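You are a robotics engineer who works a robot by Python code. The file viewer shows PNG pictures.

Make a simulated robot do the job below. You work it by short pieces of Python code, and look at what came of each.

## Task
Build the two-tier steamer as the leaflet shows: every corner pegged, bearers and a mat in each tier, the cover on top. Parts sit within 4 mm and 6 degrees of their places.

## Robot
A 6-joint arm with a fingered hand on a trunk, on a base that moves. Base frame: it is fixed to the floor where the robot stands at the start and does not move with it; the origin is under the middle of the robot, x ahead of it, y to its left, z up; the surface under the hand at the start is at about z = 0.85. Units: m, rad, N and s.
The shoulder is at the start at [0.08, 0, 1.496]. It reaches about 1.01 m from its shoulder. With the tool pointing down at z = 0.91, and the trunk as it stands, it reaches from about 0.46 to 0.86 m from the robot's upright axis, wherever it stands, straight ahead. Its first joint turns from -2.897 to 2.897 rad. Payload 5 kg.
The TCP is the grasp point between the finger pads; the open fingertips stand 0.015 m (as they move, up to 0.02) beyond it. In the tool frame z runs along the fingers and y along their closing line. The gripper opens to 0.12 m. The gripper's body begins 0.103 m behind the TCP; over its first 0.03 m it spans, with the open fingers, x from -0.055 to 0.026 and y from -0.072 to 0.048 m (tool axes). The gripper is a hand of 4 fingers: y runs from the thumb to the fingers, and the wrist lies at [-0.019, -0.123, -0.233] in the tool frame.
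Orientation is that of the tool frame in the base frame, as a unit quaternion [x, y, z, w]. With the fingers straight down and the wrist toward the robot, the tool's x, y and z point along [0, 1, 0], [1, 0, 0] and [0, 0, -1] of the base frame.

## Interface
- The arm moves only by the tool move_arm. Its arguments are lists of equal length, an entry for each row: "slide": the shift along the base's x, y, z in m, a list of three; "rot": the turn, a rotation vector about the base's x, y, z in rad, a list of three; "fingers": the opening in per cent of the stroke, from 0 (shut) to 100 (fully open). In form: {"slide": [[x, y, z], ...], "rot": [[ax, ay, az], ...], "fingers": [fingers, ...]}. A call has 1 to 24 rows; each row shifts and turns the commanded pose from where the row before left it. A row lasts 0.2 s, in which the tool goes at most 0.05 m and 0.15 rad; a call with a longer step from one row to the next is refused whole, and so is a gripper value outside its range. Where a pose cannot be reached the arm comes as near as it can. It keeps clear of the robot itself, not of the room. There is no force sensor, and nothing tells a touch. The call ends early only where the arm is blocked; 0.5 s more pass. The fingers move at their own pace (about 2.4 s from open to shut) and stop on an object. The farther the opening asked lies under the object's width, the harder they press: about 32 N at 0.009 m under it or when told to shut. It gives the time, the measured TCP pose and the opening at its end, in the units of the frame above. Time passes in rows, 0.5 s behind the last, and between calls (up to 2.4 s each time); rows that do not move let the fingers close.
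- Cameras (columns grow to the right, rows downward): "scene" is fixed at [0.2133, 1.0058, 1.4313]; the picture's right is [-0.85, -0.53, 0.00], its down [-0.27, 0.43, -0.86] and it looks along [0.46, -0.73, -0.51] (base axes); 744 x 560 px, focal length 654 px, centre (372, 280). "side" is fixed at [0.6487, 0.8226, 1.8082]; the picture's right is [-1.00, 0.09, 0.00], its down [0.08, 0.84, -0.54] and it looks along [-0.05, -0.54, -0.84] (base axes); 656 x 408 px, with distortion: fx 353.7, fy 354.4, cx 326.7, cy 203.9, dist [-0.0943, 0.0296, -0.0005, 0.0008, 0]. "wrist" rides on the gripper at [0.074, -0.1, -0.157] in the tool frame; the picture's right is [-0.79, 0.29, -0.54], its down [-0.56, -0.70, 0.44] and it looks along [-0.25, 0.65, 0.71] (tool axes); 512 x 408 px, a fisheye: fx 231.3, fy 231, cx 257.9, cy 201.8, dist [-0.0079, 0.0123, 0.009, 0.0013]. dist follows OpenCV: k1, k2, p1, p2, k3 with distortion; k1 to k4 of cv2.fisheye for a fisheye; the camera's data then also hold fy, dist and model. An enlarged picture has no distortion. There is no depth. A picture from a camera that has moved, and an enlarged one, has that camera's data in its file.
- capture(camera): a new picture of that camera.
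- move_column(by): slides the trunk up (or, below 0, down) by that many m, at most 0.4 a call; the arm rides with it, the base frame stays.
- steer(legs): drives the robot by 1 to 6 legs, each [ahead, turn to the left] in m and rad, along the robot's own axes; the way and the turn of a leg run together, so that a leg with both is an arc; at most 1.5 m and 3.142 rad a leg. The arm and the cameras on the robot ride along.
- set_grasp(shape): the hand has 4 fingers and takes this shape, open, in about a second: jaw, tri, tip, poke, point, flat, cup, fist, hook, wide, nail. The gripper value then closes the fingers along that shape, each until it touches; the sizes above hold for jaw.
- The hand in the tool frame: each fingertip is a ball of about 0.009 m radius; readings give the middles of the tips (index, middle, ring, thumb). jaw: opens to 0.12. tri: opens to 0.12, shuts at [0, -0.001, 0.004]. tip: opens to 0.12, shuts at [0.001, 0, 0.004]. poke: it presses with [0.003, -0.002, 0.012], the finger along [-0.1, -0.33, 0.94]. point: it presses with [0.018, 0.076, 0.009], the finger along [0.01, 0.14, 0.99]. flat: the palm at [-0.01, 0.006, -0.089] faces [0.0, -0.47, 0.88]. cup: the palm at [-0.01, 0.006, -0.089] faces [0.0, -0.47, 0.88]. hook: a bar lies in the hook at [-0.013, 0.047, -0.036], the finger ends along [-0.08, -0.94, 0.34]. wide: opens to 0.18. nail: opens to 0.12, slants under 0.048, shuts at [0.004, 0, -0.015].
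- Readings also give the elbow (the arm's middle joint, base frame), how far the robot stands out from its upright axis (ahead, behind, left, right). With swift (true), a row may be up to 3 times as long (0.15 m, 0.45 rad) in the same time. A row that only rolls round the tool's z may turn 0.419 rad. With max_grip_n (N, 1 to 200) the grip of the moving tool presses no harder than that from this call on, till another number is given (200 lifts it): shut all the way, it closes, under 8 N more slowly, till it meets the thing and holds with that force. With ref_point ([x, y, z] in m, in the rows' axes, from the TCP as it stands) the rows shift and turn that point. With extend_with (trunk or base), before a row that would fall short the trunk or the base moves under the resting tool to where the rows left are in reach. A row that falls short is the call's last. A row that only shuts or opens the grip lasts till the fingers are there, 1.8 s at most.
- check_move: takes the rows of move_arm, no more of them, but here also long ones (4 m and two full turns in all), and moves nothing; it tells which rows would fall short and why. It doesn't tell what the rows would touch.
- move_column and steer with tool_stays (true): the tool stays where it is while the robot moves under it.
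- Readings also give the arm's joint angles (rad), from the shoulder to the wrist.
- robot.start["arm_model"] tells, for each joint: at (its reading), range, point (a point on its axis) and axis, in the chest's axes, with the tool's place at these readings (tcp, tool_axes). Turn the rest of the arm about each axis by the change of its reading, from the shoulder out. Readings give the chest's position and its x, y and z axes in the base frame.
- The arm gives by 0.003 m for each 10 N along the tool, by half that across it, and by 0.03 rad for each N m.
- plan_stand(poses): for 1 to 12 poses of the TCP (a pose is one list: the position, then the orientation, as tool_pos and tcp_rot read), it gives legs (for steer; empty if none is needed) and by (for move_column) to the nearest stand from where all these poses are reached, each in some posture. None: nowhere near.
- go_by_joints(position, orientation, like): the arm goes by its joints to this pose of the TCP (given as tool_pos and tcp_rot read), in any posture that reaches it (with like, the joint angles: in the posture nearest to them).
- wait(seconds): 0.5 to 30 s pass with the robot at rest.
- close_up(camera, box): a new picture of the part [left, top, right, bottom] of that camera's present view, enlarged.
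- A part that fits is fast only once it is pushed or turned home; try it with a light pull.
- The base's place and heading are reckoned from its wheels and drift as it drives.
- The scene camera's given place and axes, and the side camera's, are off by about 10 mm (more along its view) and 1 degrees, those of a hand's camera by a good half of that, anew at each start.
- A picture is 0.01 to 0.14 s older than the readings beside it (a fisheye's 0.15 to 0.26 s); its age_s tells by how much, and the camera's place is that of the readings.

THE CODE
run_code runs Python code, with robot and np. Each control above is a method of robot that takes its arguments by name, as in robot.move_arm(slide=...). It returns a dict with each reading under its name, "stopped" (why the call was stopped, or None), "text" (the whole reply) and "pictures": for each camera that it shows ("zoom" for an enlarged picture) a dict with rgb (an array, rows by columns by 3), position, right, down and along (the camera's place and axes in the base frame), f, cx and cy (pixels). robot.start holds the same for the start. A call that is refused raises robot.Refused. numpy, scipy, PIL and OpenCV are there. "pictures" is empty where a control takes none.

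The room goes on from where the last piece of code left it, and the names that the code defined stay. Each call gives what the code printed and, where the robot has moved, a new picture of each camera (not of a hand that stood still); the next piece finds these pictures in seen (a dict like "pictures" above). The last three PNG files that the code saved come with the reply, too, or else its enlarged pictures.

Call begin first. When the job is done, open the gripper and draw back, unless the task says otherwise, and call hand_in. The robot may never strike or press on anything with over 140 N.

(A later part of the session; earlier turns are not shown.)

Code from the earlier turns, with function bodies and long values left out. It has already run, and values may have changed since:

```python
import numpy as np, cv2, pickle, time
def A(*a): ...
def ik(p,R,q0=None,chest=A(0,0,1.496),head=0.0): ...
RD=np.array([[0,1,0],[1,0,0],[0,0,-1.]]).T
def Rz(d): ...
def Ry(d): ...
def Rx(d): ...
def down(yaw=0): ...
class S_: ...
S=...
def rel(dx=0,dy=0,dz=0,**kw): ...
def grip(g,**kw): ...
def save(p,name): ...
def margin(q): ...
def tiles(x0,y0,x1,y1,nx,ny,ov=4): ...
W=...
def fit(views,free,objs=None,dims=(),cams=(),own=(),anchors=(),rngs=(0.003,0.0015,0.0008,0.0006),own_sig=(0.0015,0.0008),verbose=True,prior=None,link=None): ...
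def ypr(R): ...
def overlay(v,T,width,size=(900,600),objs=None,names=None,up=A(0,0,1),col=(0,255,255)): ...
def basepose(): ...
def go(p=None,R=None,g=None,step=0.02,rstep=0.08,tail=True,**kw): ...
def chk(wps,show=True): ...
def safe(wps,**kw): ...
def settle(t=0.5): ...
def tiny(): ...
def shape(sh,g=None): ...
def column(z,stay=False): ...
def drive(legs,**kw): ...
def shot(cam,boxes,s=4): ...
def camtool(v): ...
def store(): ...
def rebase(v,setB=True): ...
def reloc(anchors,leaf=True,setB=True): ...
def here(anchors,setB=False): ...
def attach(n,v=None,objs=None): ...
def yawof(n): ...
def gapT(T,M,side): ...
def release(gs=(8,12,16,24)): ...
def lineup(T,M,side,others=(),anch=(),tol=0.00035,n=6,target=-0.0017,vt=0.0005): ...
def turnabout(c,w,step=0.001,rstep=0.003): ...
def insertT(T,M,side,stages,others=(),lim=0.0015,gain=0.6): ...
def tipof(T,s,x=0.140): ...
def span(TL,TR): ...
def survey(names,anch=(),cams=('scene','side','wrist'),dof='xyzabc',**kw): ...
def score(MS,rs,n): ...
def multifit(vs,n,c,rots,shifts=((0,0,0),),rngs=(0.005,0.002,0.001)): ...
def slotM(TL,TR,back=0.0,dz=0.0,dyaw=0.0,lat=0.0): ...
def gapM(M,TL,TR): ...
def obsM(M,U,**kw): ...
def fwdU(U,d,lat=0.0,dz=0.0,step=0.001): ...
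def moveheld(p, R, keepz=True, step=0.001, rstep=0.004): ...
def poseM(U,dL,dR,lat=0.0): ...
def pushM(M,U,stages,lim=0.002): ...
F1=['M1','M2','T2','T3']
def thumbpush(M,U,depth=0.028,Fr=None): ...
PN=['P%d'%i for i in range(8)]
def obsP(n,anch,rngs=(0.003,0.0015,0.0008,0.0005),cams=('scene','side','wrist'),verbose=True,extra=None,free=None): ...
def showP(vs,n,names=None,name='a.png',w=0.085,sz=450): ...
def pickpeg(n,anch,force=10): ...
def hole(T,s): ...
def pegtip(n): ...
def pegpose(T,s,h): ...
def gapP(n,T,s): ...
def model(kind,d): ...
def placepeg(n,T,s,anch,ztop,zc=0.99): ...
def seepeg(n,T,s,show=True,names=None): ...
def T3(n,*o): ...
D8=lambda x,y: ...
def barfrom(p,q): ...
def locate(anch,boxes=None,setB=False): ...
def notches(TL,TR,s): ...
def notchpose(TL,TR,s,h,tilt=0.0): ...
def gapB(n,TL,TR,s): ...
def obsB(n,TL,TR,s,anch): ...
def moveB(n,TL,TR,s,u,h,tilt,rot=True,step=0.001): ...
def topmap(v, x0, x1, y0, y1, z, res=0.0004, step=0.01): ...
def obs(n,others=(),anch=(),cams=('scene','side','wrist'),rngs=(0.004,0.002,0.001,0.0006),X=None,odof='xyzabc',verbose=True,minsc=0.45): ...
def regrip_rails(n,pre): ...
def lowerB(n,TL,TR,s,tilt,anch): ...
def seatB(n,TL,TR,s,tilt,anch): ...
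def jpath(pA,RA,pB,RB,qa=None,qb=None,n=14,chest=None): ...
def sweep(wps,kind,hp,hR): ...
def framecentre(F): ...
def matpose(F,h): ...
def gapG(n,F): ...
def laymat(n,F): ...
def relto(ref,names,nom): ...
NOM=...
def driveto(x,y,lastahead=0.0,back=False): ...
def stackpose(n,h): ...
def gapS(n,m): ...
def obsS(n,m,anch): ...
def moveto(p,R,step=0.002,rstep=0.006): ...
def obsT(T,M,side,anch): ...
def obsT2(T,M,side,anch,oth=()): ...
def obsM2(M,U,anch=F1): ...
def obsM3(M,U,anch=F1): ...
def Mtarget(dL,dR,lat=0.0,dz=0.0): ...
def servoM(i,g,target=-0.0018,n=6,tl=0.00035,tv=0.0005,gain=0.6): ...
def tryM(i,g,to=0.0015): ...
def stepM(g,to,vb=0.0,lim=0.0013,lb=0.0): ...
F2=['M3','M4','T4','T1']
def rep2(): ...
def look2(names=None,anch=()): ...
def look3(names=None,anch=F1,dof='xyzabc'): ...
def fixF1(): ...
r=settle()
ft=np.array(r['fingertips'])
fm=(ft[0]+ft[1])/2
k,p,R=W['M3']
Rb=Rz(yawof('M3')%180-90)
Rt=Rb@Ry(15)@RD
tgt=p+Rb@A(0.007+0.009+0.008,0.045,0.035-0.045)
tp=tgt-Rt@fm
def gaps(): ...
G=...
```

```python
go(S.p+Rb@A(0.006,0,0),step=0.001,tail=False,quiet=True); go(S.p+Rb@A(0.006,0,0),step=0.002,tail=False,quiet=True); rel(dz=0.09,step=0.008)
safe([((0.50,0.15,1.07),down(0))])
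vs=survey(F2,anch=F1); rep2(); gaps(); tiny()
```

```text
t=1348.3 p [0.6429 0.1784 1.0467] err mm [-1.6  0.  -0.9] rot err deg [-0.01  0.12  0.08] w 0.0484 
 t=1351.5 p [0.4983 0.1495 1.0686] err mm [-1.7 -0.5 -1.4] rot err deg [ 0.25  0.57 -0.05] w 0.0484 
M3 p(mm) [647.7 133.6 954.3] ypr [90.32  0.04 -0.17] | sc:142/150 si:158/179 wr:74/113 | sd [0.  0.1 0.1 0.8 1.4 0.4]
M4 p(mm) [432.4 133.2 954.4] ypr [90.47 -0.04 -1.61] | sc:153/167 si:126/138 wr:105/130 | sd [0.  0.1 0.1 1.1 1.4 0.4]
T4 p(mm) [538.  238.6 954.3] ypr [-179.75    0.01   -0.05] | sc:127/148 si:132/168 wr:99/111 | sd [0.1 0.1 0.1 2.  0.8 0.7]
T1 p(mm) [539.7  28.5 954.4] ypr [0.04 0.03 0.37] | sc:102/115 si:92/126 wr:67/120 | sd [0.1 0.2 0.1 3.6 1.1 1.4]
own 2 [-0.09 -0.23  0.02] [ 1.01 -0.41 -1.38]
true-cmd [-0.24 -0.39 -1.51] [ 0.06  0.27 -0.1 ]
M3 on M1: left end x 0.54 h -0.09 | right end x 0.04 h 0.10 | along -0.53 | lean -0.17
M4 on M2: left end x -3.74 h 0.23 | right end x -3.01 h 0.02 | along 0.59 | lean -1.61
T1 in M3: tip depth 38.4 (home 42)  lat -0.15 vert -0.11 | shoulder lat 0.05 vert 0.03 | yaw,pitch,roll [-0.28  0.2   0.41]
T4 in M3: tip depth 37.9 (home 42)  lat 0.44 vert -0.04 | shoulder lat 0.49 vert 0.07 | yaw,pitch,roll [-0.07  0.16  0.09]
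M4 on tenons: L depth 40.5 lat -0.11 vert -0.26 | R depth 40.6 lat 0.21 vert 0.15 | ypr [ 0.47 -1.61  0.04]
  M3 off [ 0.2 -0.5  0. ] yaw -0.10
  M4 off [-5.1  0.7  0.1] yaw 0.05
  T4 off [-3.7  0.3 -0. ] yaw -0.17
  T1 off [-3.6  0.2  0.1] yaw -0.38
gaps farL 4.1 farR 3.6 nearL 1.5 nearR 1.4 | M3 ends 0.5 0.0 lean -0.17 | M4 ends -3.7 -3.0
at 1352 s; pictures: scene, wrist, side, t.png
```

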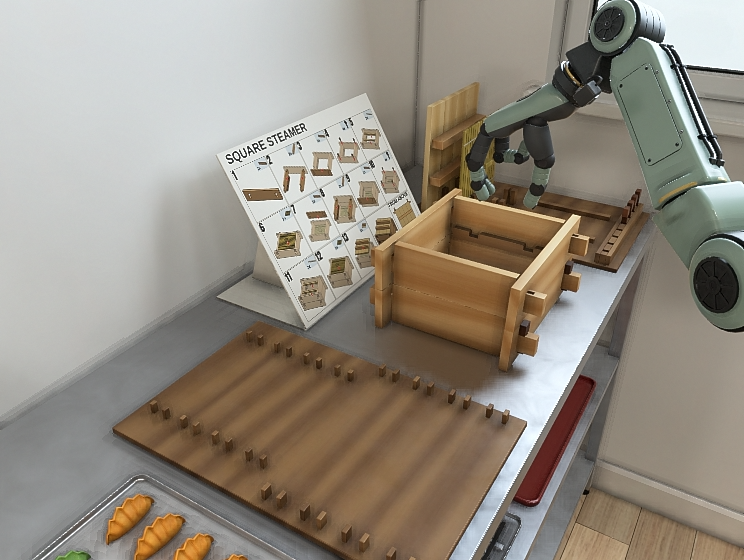

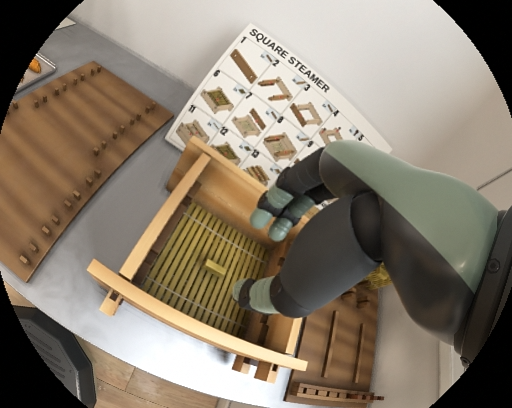

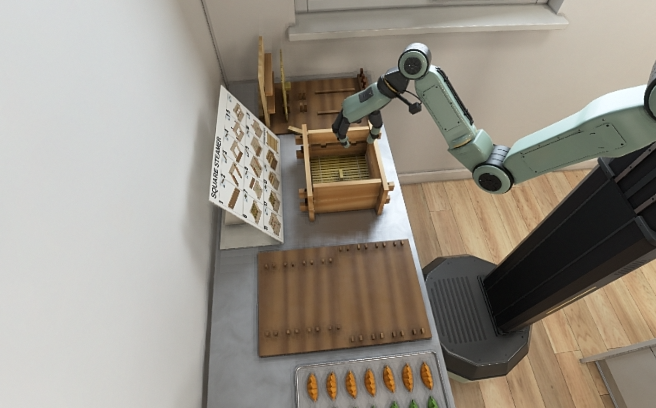

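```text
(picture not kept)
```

```python
column(1.55,stay=True)
r=settle(); th=A(*r['fingertips'][3]); k,p,R=W['M4']; Rb=Rz(yawof('M4')%180-90); Rt=Rb@RD
tgt=p+Rb@A(-0.007-0.009-0.008,0,0.035-0.033); tp=tgt-Rt@th; print(tp)
safe([(tp+A(0,0,0.075),Rt)]); here(['M4','T4','T1']); go(tp,step=0.005,quiet=True); look3(); G=gaps()
go(S.p+Rb@A(0.006,0,0),step=0.001,tail=False,quiet=True); look3(); G=gaps()
go(S.p+Rb@A(0.002,0,0),step=0.001,tail=False,quiet=True); look3(); G=gaps(); tiny()
```

```text
column 1.548 t=1353.8 p [0.4986 0.15   1.0683] err mm [-1.2  0.4 -0.2] rot err deg [ 0.1  -0.11  0.04] w 0.0484 
[0.4441 0.1336 0.9604]
 t=1356.5 p [0.444  0.1343 1.0367] err mm [-0.2  0.7  1.3] rot err deg [ 0.08 -0.08 -0.04] w 0.0484 
true-cmd [0.47 0.08 1.1 ] [ 0.2  -0.13  0.03]
gaps farL 4.1 farR 3.7 nearL 1.4 nearR 1.2 | M3 ends 0.6 0.1 lean -0.20 | M4 ends -3.8 -2.9
gaps farL 4.1 farR 3.7 nearL 1.4 nearR 1.3 | M3 ends 0.6 0.1 lean -0.19 | M4 ends -3.7 -3.0
gaps farL 4.1 farR 3.7 nearL 1.0 nearR 0.8 | M3 ends 0.6 0.1 lean -0.19 | M4 ends -3.7 -2.9
at 1366 s; pictures: scene, wrist, side, t.png
```

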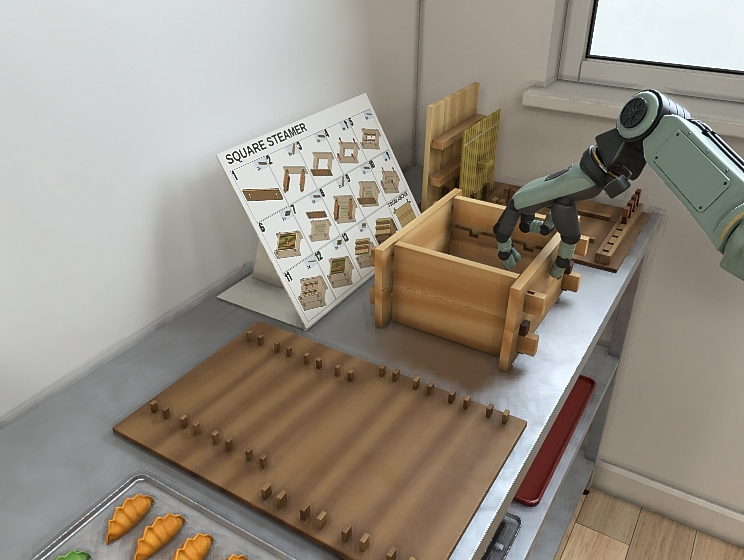

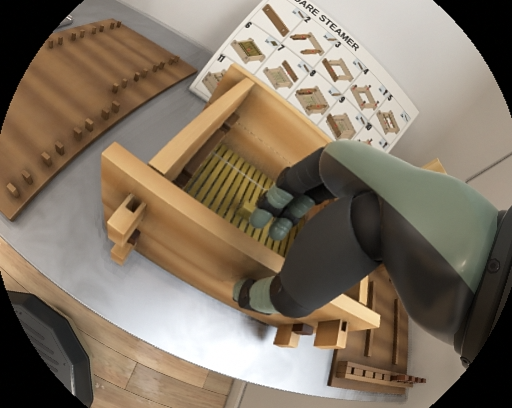

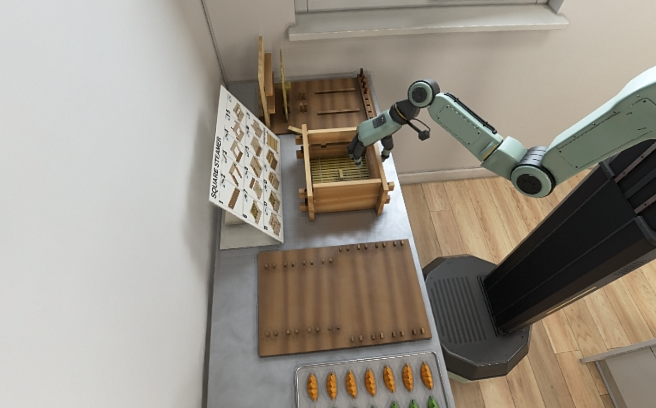

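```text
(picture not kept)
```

```python
for i in range(7):
    rem=(G[0]+G[1]+G[2]+G[3])/2
    if max(G)<0.45 or (min(G[0]+G[2],G[1]+G[3])<0.3 and i>3): break
    go(S.p+Rb@A(min(0.0015,max(0.0007,rem*0.0006)),0,0),step=0.001,tail=False,quiet=True); look3(); G=gaps(); print('   M4 lean %.2f'%np.degrees(W['M4'][2][0,2]))
    if W['M3'][1][0]>0.6495: break
tiny()
```

```text
gaps farL 3.6 farR 3.3 nearL 0.1 nearR -0.1 | M3 ends 0.6 0.1 lean -0.18 | M4 ends -3.1 -2.3
   M4 lean 0.37
gaps farL 2.7 farR 2.2 nearL -0.3 nearR -0.6 | M3 ends 0.6 0.1 lean -0.20 | M4 ends -1.4 -0.3
   M4 lean -0.24
gaps farL 2.1 farR 1.6 nearL -0.2 nearR -0.6 | M3 ends 0.6 0.1 lean -0.18 | M4 ends -0.9 0.2
   M4 lean -0.21
gaps farL 1.6 farR 0.9 nearL -0.2 nearR -0.4 | M3 ends 0.6 0.1 lean -0.17 | M4 ends -0.6 0.7
   M4 lean -0.02
gaps farL 0.1 farR 0.4 nearL -0.2 nearR -0.6 | M3 ends 1.9 0.2 lean 0.07 | M4 ends 2.5 1.4
   M4 lean -0.13
at 1375 s; pictures: scene, wrist, side, t.png
```

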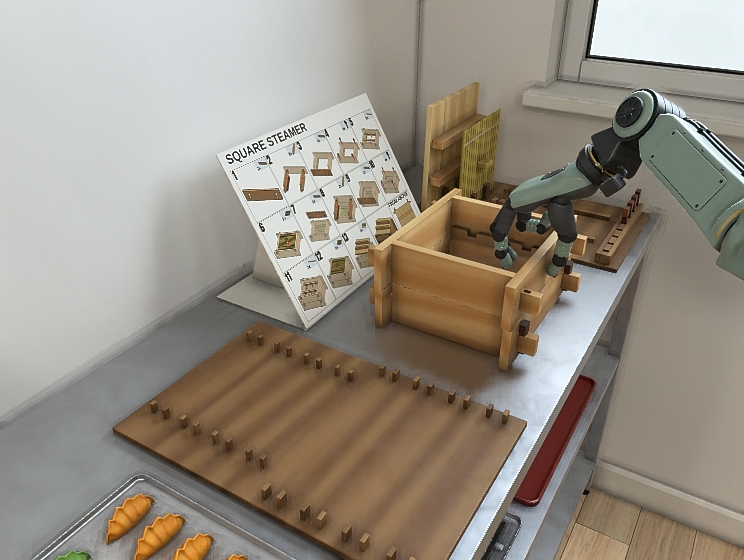

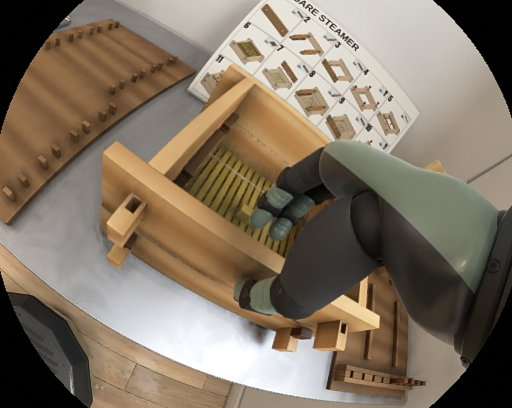

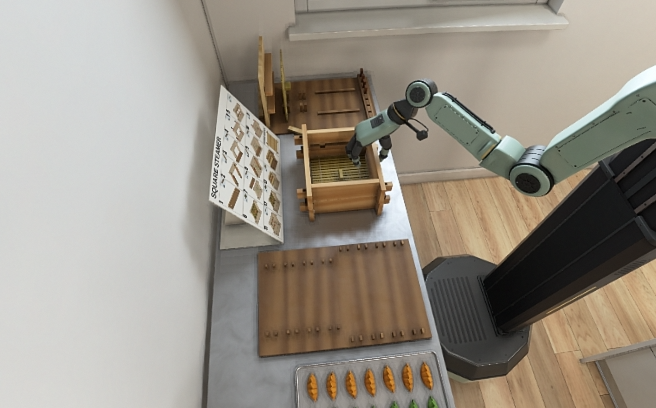

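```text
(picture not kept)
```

```python
go(S.p-Rb@A(0.009,0,0),step=0.002,tail=False,quiet=True); rel(dz=0.085,step=0.008)
vs=survey(F2,anch=F1); rep2(); gaps(); store()
print(PN if 'PN' in globals() else None)
tiny()
```

```text
t=1379.8 p [0.4484 0.1347 1.0432] err mm [-0.5  1.  -2.2] rot err deg [-0.12  0.05 -0.06] w 0.0494 
M3 p(mm) [648.5 133.6 954.4] ypr [90.04  0.03  0.09] | sc:140/144 si:141/166 wr:70/123 | sd [0.1 0.1 0.1 0.8 1.8 0.4]
M4 p(mm) [438.5 132.8 954.2] ypr [89.99  0.   -0.12] | sc:148/152 si:123/140 wr:120/148 | sd [0.  0.1 0.1 1.1 1.4 0.4]
T4 p(mm) [543.4 238.5 954.3] ypr [-179.74    0.04   -0.07] | sc:125/152 si:132/171 wr:101/106 | sd [0.1 0.1 0.1 2.3 0.8 0.7]
T1 p(mm) [543.1  28.4 954.4] ypr [ 0.34 -0.07  0.22] | sc:103/109 si:103/146 wr:55/105 | sd [0.1 0.2 0.1 3.8 1.1 1.3]
own 2 [ 0.01 -0.15  0.03] [ 0.28 -0.5  -0.52]
true-cmd [ 0.57  0.06 -1.9 ] [-0.11 -0.11 -0.05]
M3 on M1: left end x 1.90 h 0.03 | right end x 0.02 h 0.19 | along -0.50 | lean 0.09
M4 on M2: left end x 2.58 h -0.08 | right end x 0.99 h -0.06 | along 0.07 | lean -0.12
T1 in M3: tip depth 41.6 (home 42)  lat 0.59 vert 0.10 | shoulder lat 0.36 vert -0.01 | yaw,pitch,roll [ 0.3  -0.16  0.25]
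T4 in M3: tip depth 42.0 (home 42)  lat 0.51 vert 0.13 | shoulder lat 0.34 vert 0.03 | yaw,pitch,roll [ 0.23 -0.14  0.1 ]
M4 on tenons: L depth 42.1 lat 0.24 vert 0.02 | R depth 42.3 lat 0.01 vert -0.00 | ypr [-0.01 -0.12 -0.  ]
  M3 off [ 1.  -0.5  0.1] yaw -0.38
  M4 off [ 1.   0.2 -0.1] yaw -0.43
  T4 off [1.7 0.2 0. ] yaw -0.16
  T1 off [-0.1  0.1  0.1] yaw -0.08
gaps farL 0.0 farR 0.4 nearL -0.1 nearR -0.3 | M3 ends 1.9 0.0 lean 0.09 | M4 ends 2.6 1.0
['P0', 'P1', 'P2', 'P3', 'P4', 'P5', 'P6', 'P7']
at 1380 s; pictures: scene, wrist, side, t.png
```

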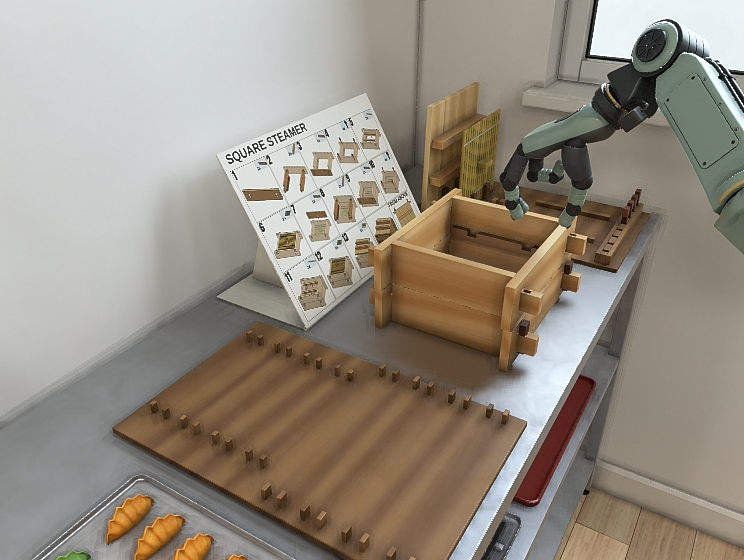

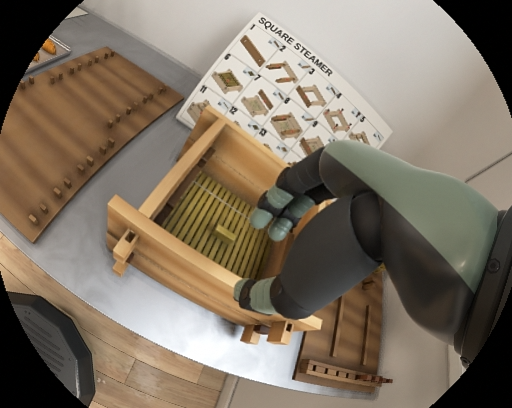

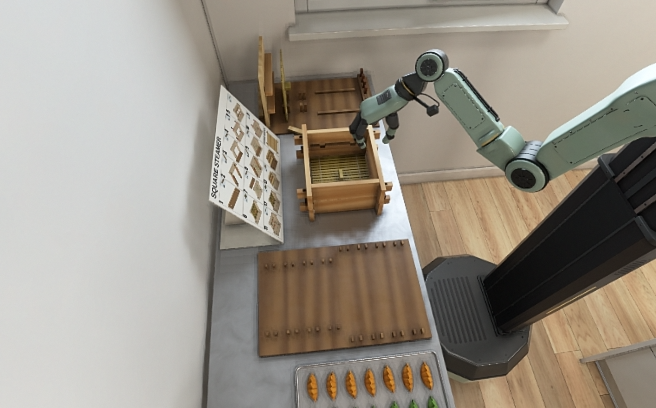

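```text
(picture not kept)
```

```python
RT=Rx(-33)@down(0.6)
pts=[(0.399,-0.268,0.91),(0.40,-0.374,0.91),(0.40,-0.15,1.06),(0.425,0.028,1.0),(0.425,0.238,1.0),(0.425,0.238,1.06),(0.661,0.028,1.0),(0.661,0.238,1.0),(0.661,0.238,1.06)]
for bx,by in ((-0.163,0.21),(-0.12,0.12),(-0.163,0.10),(-0.1,0.21),(-0.1,0.05)):
    for zc in (1.33,1.40,1.47):
        out=[]
        for P in pts:
            q,e=ik(A(*P),RT,A(0,0.3,0,1.4,0,-1.3,0),A(bx,by,zc),0.0)
            out.append(min(margin(q),q[1]+0.27,(q[3]-0.3)*0.6) if e<1e-3 else -e)
        print(bx,by,zc,np.round(out,2))
```

```text
-0.163 0.21 1.33 [0.7  0.63 0.23 0.28 0.15 0.02 0.62 0.54 0.45]
-0.163 0.21 1.4 [0.64 0.54 0.42 0.45 0.31 0.17 0.56 0.53 0.56]
-0.163 0.21 1.47 [0.61 0.42 0.54 0.37 0.41 0.33 0.48 0.44 0.52]
-0.12 0.12 1.33 [ 0.49  0.66  0.09  0.18  0.05 -0.01  0.51  0.43  0.34]
-0.12 0.12 1.4 [0.42 0.6  0.26 0.31 0.19 0.07 0.65 0.56 0.45]
-0.12 0.12 1.47 [0.38 0.57 0.36 0.26 0.33 0.21 0.62 0.49 0.56]
-0.163 0.1 1.33 [0.54 0.69 0.13 0.21 0.1  0.   0.58 0.47 0.44]
-0.163 0.1 1.4 [0.47 0.63 0.33 0.39 0.23 0.12 0.57 0.41 0.47]
-0.163 0.1 1.47 [0.43 0.61 0.43 0.36 0.37 0.25 0.49 0.3  0.4 ]
-0.1 0.21 1.33 [ 0.6   0.72  0.15  0.18  0.07 -0.01  0.53  0.41  0.31]
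-0.1 0.21 1.4 [0.54 0.65 0.35 0.27 0.25 0.1  0.68 0.55 0.43]
-0.1 0.21 1.47 [0.51 0.54 0.44 0.23 0.27 0.27 0.66 0.63 0.57]
-0.1 0.05 1.33 [ 0.36  0.52  0.01  0.11  0.   -0.03  0.43  0.39  0.3 ]
-0.1 0.05 1.4 [0.28 0.45 0.13 0.28 0.12 0.02 0.57 0.51 0.41]
-0.1 0.05 1.47 [0.24 0.41 0.24 0.23 0.25 0.14 0.66 0.45 0.53]
at 1380 s; pictures: none, as the robot has not moved
```

```python
safe([((0.47,0.20,1.09),down(0)),((0.50,0.44,1.09),down(0))])
drive([[-0.113,0]]); print(basepose())
driveto(-0.163,0.21,back=True)
print(S.p,ypr(S.R))
```

```text
t=1385.4 p [0.4997 0.4414 1.0906] err mm [-0.3  1.4  0.6] rot err deg [ 0.08 -0.08  0.43] w 0.0494 
drive [-0.1734, 0.4465, 0.029] None tool [0.3864 0.443  1.0906]
(array([-0.1623,  0.4394,  1.5488]), 0.012593082737811154)
[[ 0.     1.555]
 [-0.229  0.   ]
 [ 0.    -1.568]]
drive [-0.1715, 0.2176, -0.042] None tool [0.3848 0.1742 1.0897]
(array([-0.1637,  0.2048,  1.5486]), -0.04631684649797998)
[0.3848 0.1742 1.0897] [ 87.1922  -0.0826 179.9206]
at 1398 s; pictures: scene, wrist, side
```

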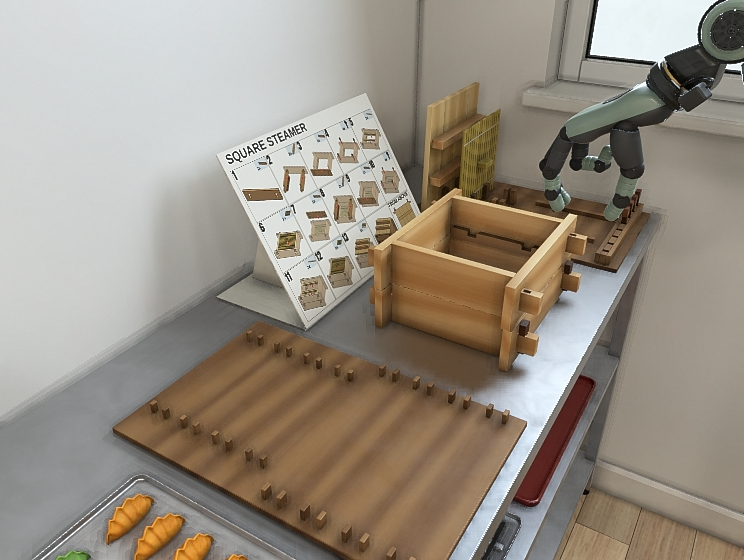

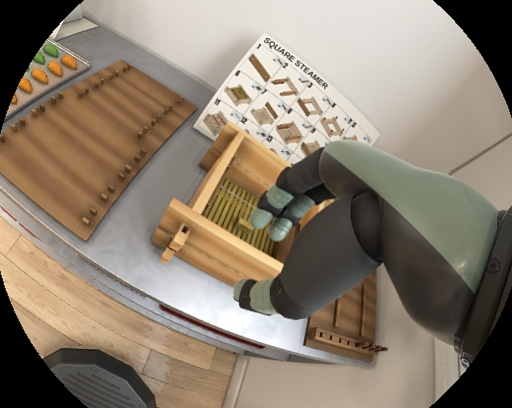

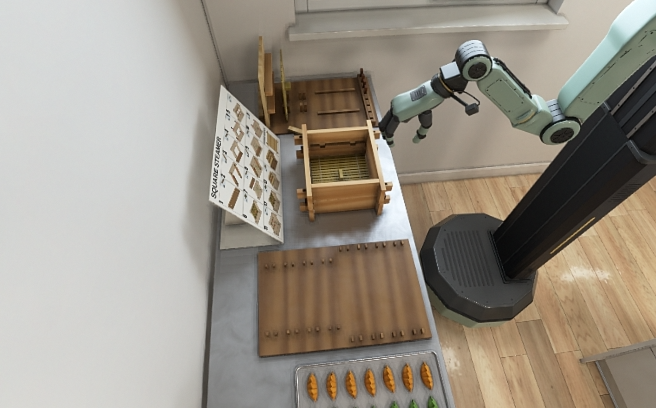

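```python
column(1.47,stay=True)
safe([((0.52,0.22,1.08),down(0))])
v=reloc(F1+F2); print(basepose()); print(S.p)
shape('tip',18); store(); tiny()
```

```text
column 1.472 t=1399.7 p [0.3842 0.1743 1.0921] err mm [-0.6  0.1  2.4] rot err deg [-0.08 -0.08 -0.  ] w 0.0494 
 t=1402.8 p [0.5199 0.2199 1.0815] err mm [-0.1 -0.1  1.5] rot err deg [ 0.08  0.4  -0.13] w 0.0494 
leaflet matches 254 [-0.01 -0.01  0.3 ] [-6.2  4.4 -0.9]
M1 p(mm) [647.5 134.1 884.3] ypr [90.42  0.    0.  ] | wr:49/85 | sd []
M2 p(mm) [436.8 132.7 884.3] ypr [90.32  0.    0.  ] | wr:9/16 | sd []
T2 p(mm) [541.3 238.4 884.3] ypr [-179.43    0.      0.  ] | wr:33/56 | sd []
T3 p(mm) [542.6  28.1 884.3] ypr [0.45 0.   0.  ] |  | sd []
M3 p(mm) [648.5 133.6 954.4] ypr [90.04  0.03  0.09] | wr:75/138 | sd []
M4 p(mm) [438.5 132.8 954.2] ypr [89.99  0.   -0.12] | wr:22/28 | sd []
T4 p(mm) [543.4 238.5 954.3] ypr [-179.74    0.04   -0.07] | wr:87/107 | sd []
T1 p(mm) [543.1  28.4 954.4] ypr [ 0.34 -0.07  0.22] | wr:13/53 | sd []
own 0 [-0.03  0.11  0.16] [-5.57  5.06 -0.33]
true-cmd [-5.63  6.16  1.45] [0.03 0.3  0.12]
BT -0.3833013230382676 [ 0.0018 -0.007   0.    ]
(array([-0.1682,  0.2075,  1.4718]), -0.042396120832558566)
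[0.5144 0.2262 1.0814]
tip 0.0231
at 1407 s; pictures: scene, wrist, side, t.png
```

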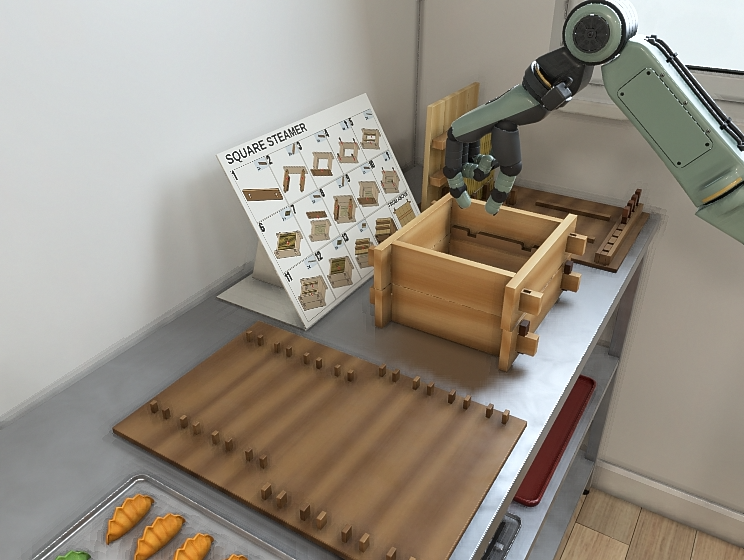

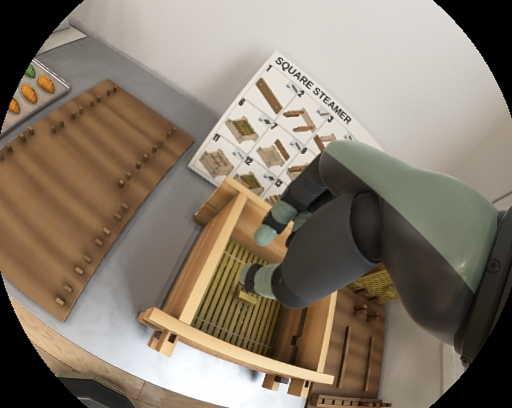

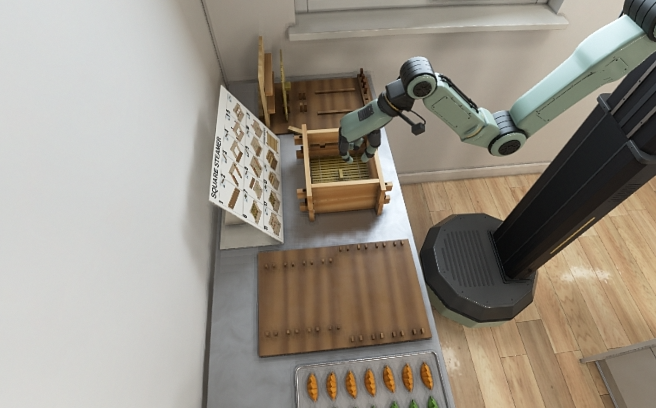

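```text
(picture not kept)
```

```python
def pegapproach(n):
    grip(18,quiet=True); p=W[n][1]; PG=p+A(0.0002,0,-0.007)-RT@A(0.0005,0,0.004)
    safe([((0.40,-0.10,1.06),RT),((PG[0],PG[1]+0.04,0.965),RT),(PG+A(0,0.008,0.026),RT)])
    settle(); v=shot('wrist',tiles(40,30,330,400,1,2),4); fit([v],{},anchors=['blk','G2','C','M2','T3','M4','T1','B1']+[k for k in PN if W[k][1][1]<-0.1],own=[0],own_sig=(0.003,0.002),rngs=(0.004,0.002,0.0012,0.0006),verbose=True); rebase(v,False)
    return PG,v
PG,v=pegapproach('P4'); print(S.last['fingertips'])
save(overlay(v,W['P4'][1],0.16,(500,500),names=['P4','P5','P6','P7','blk'])['rgb'],'a.png')
```

```text
t=1415.7 p [ 0.3983 -0.2595  0.9341] err mm [-0.6 -1.1 -1.4] rot err deg [ 0.05 -0.39  0.32] w 0.0231 
own 0 [0.03 0.07 0.03] [ 0.08  0.72 -0.22]
true-cmd [-0.08 -0.74 -0.48] [ 0.1  -0.32  0.38]
[[0.0013, 0.0191, 0.0044], [-0.0108, -0.0045, -0.0551], [-0.0331, -0.0081, -0.0652], [0.0002, -0.0204, 0.0036]]
at 1416 s; pictures: scene, wrist, side, a.png
```

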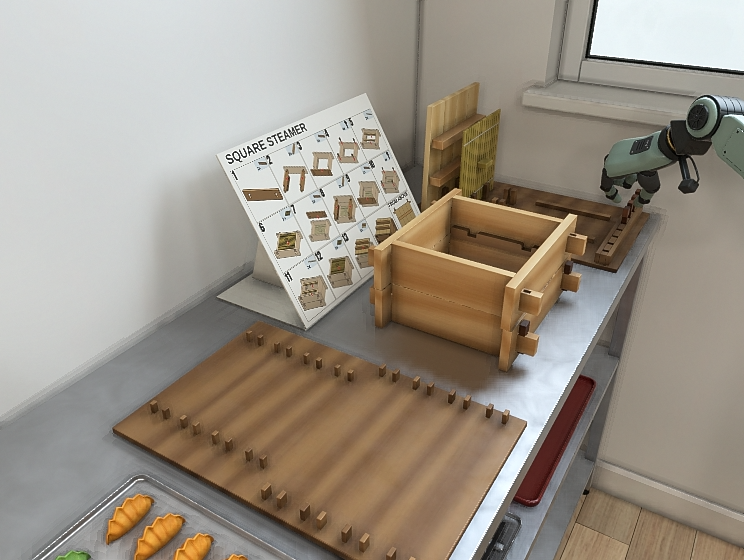

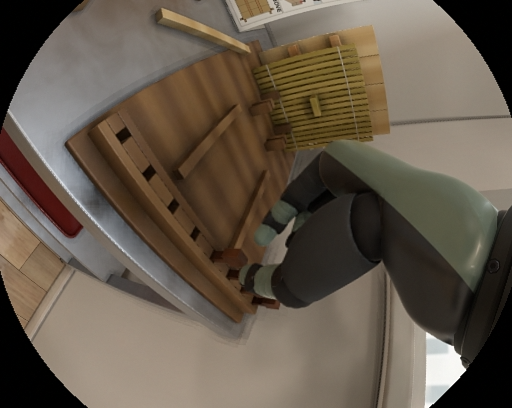

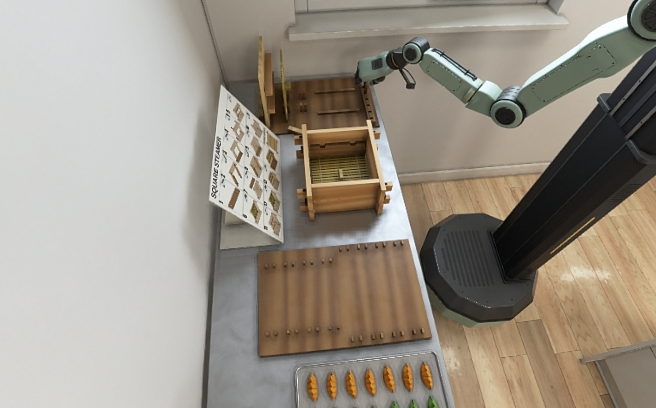

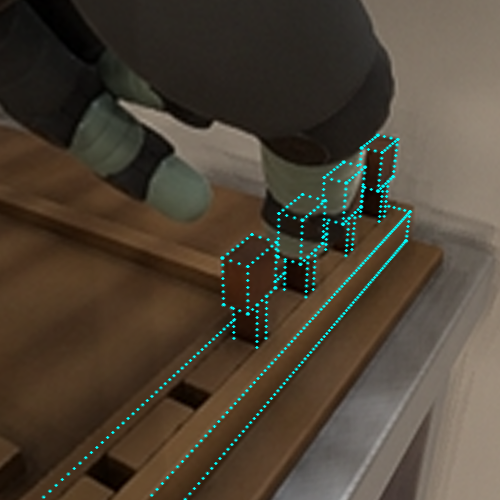

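```python
def peggrab(n,PG,force=10):
    go(PG,RT,step=0.003)
    grip(0,max_grip_n=force,quiet=True); r=settle(); print(r['grip_width'],r['fingertips'][0],r['fingertips'][3]); attach(n)
    rel(dz=0.024,step=0.003,tail=False); go(S.p+A(0,0.004,0.014),step=0.005,tail=False,quiet=True); go(S.p+A(0,0.06,0.02),step=0.008)
peggrab('P4',PG)
vs=obsP('P4',['blk','G2','C','B1','P5','P6','P7']); showP(vs,'P4',['P4'],w=0.08,sz=350)
```

```text
t=1418.8 p [ 0.3991 -0.266   0.9097] err mm [0.2 0.4 0.2] rot err deg [ 0.05 -0.02 -0.13] w 0.0231 
0.0065 [0.0022, 0.01, 0.0043] [-0.0005, -0.0109, 0.003]
 t=1422.9 p [ 0.3991 -0.2666  0.934 ] err mm [ 0.2 -0.2  0.5] rot err deg [-0.03 -0.1  -0.11] w 0.0053 
 t=1427.4 p [ 0.4006 -0.2036  0.9668] err mm [ 1.7 -1.2 -0.7] rot err deg [-0.13 -0.04 -0.21] w 0.0044 
P4 p(mm) [ 403.1 -202.7  970.6] ypr [ 0.12  5.57 -0.2 ] | sc:41/53 si:35/57 wr:37/60 | sd [0.2 0.4 0.2 6.4 4.2 8.8]
own 2 [-0.06  0.08  0.01] [-0.15  1.19  1.08]
P4 in tool [-2.6  3.7 -2. ], rot [  4.29 -12.05  -3.09] | true-cmd [ 0.54  0.85 -0.02] [-0.13 -0.03 -0.07]
at 1428 s; pictures: scene, wrist, side, a.png
```

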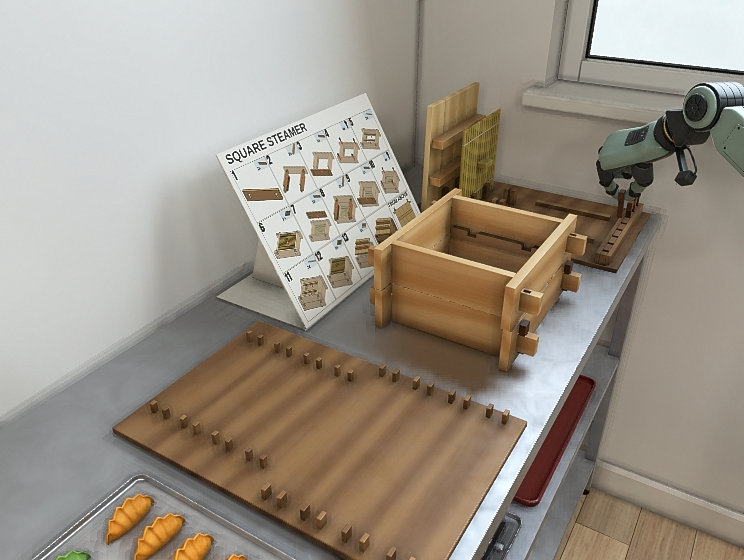

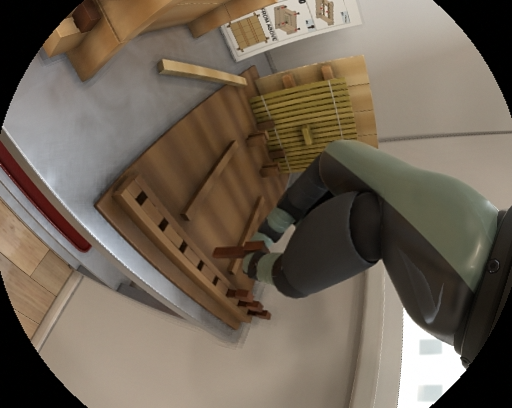

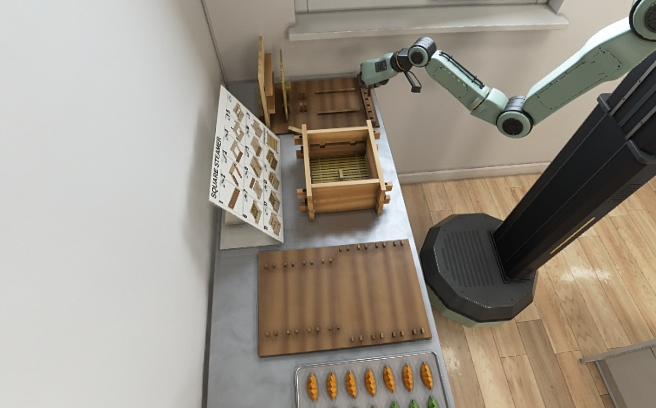

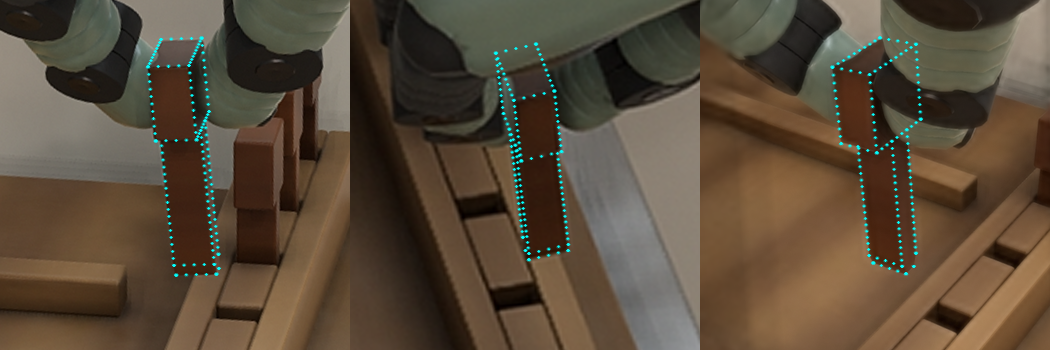

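```python
r=settle(2.0); print(r['grip_width'],r['fingertips'])
vs=obsP('P4',['blk','G2','C','B1','P5','P6','P7'])
p,R=camtool(vs[2]); k,pp,RR=W['P4']
for i in (0,3): print('tip in peg frame',np.round(RR.T@(p+R@A(*r['fingertips'][i])-pp)*1000,1))
tiny()
```

```text
0.0033 [[0.0026, 0.0101, 0.0057], [-0.011, -0.0026, -0.0701], [-0.033, -0.0047, -0.0774], [0.0015, -0.0102, 0.0035]]
P4 p(mm) [ 402.9 -202.8  970.4] ypr [ 0.03  4.83 -0.29] | sc:38/53 si:36/57 wr:38/60 | sd [0.1 0.4 0.2 6.4 3.9 8.8]
own 2 [-0.04  0.12  0.01] [-0.05  1.26  1.19]
P4 in tool [-2.6  3.4 -1.8], rot [  3.74 -12.14  -2.54] | true-cmd [ 0.59  0.83 -0.01] [-0.12  0.01 -0.07]
tip in peg frame [ 7.4  0.4 -8.6]
tip in peg frame [-13.1   0.5  -7.7]
at 1430 s; pictures: scene, wrist, side, t.png
```

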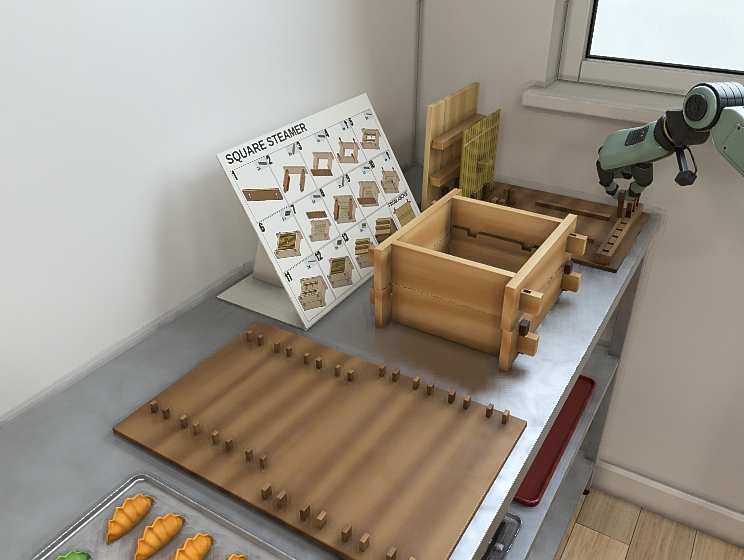

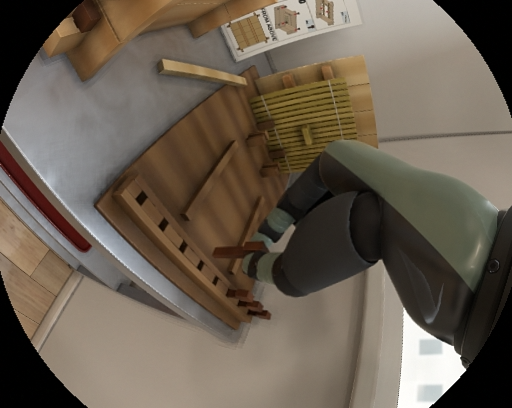

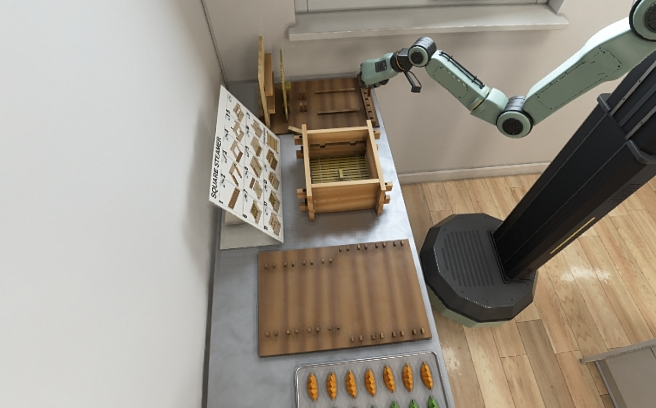

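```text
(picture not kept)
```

```python
ANP=F2+['M2','T3','T2','M1','blk']
vs=placepeg('P4','T1',-1,ANP,0.9892,zc=1.06); store()
```

```text
P4 in tool [-2.7  3.5 -1.7], rot [  3.88 -11.86  -2.81]
 t=1438.3 p [0.4213 0.027  1.0462] err mm [-0.5 -2.  -0.9] rot err deg [ 0.06  0.42 -0.27] w 0.0036 
P4 tip x -1.33 y 0.47 h 27.28 | at mouth -1.33 0.47 | ypr [-0.4  1.5 -0.3]
P4 tip x 0.60 y -0.17 h 22.78 | at mouth 0.60 -0.17 | ypr [1.2 0.3 0. ]
P4 tip x -0.16 y -0.70 h 2.01 | at mouth -0.16 -0.70 | ypr [1.9 0.6 0.4]
P4 tip x -0.29 y 1.02 h -3.11 | at mouth -0.23 0.96 | ypr [2.3 1.1 1.2]
P4 in tool [-2.9  2.4 -2.5], rot [  4.51 -10.95  -5.84] [ 0.9 -0.1  0.1]
 t=1448.4 p [0.423  0.0285 1.0066] err mm [-0.   0.2  1. ] rot err deg [-0.    0.19 -0.3 ] w 0.0049 
open 0.0238 [[0.0018, 0.0221, 0.0052], [-0.0107, -0.0044, -0.0563], [-0.0334, -0.008, -0.0653], [0.0, -0.0218, 0.0026]]
 t=1454.4 p [0.4243 0.0267 1.0408] err mm [ 1.3 -1.6  0.2] rot err deg [-0.    0.04 -0.25] w 0.0238 
P4 tip x -0.03 y 0.22 h -35.85 | at mouth -0.07 0.24 | ypr [-0.  -0.1 -0. ]
score 0.82
at 1455 s; pictures: scene, wrist, side, a.png
```

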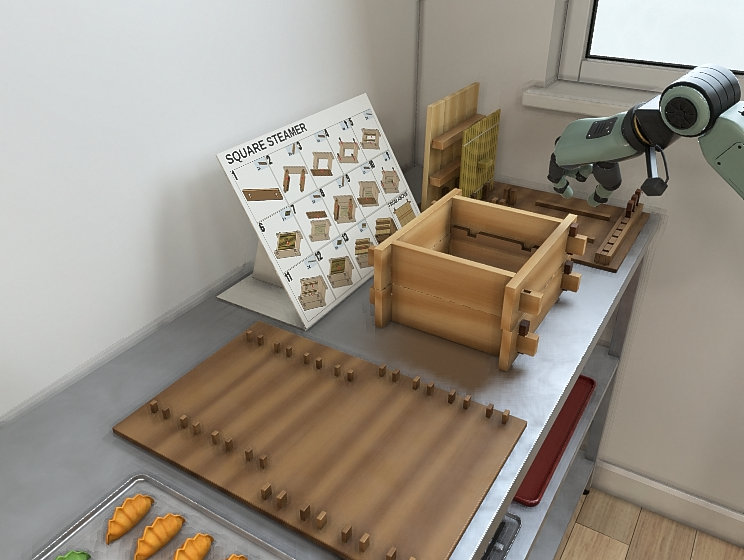

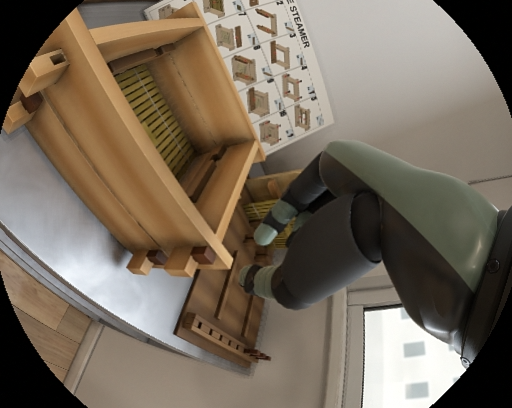

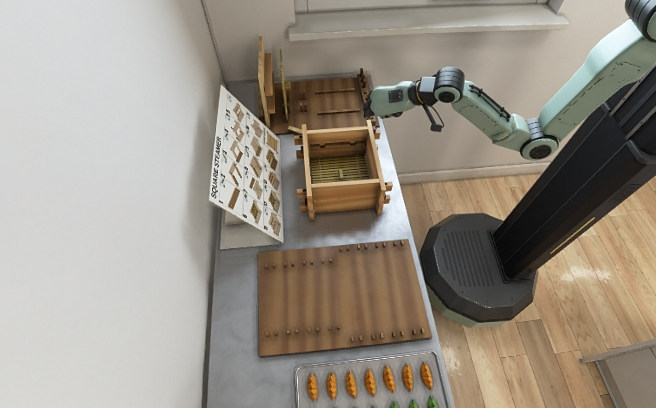

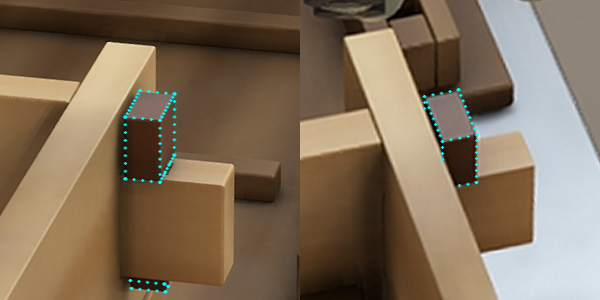

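```python
PG,v=pegapproach('P5'); peggrab('P5',PG); settle(1.5)
vs=placepeg('P5','T4',-1,ANP,0.9892,zc=1.06); store()
```

```text
t=1461.5 p [ 0.3994 -0.2949  0.9353] err mm [ 0.2 -1.1 -0.2] rot err deg [-0.1  -0.28  0.11] w 0.0229 
own 0 [-0.03 -0.02  0.01] [-1.41 -0.32  0.4 ]
true-cmd [-0.67 -0.64 -0.23] [-0.13 -0.19  0.19]
 t=1464.7 p [ 0.3991 -0.3016  0.9087] err mm [-0.2  0.2 -0.8] rot err deg [-0.28  0.11 -0.26] w 0.0229 
0.0071 [0.0019, 0.0102, 0.0045] [0.0004, -0.0136, 0.0023]
 t=1468.7 p [ 0.4008 -0.3026  0.9327] err mm [ 1.5 -0.9 -0.8] rot err deg [-0.28  0.11 -0.26] w 0.0071 
 t=1473.2 p [ 0.3993 -0.2372  0.9668] err mm [ 0.   0.6 -0.7] rot err deg [-0.28  0.11 -0.26] w 0.007 
P5 in tool [-3.7  0.3 -2.3], rot [  1.84 -11.38  -3.25]
 t=1487.0 p [0.4266 0.241  1.0473] err mm [1.3 1.2 1.1] rot err deg [0.03 0.33 0.38] w 0.007 
P5 tip x 0.42 y 1.30 h 28.20 | at mouth 0.42 1.30 | ypr [ 0.3 -0.  -0.3]
P5 tip x 0.25 y 0.45 h 22.09 | at mouth 0.25 0.45 | ypr [ 0.3 -0.1  0.5]
P5 tip x 0.30 y 1.98 h 3.13 | at mouth 0.30 1.98 | ypr [0.6 0.4 0.3]
P5 tip x 0.03 y 0.68 h 1.96 | at mouth 0.03 0.68 | ypr [0.8 0.4 0.2]
P5 tip x -0.50 y 0.66 h -4.09 | at mouth -0.52 0.58 | ypr [ 0.6 -0.2  1. ]
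P5 in tool [-2.6 -0.4 -4.2], rot [  1.51 -10.96  -3.09] [-0.3  0.7 -0.1]
 t=1497.6 p [0.4258 0.2362 1.0076] err mm [-0.  -0.3  1.8] rot err deg [-0.19 -0.1  -0.18] w 0.0072 
open 0.0222 [[0.0008, 0.0207, 0.0051], [-0.0123, -0.0037, -0.0567], [-0.0332, -0.0083, -0.065], [-0.0004, -0.0217, 0.0034]]
 t=1503.3 p [0.4248 0.2366 1.0409] err mm [-1.   0.1  0.1] rot err deg [-0.11 -0.02 -0.2 ] w 0.0222 
P5 tip x 0.08 y -0.21 h -35.97 | at mouth 0.03 -0.11 | ypr [-0.  -0.1 -0.2]
score 0.83
at 1504 s; pictures: scene, wrist, side, a.png
```

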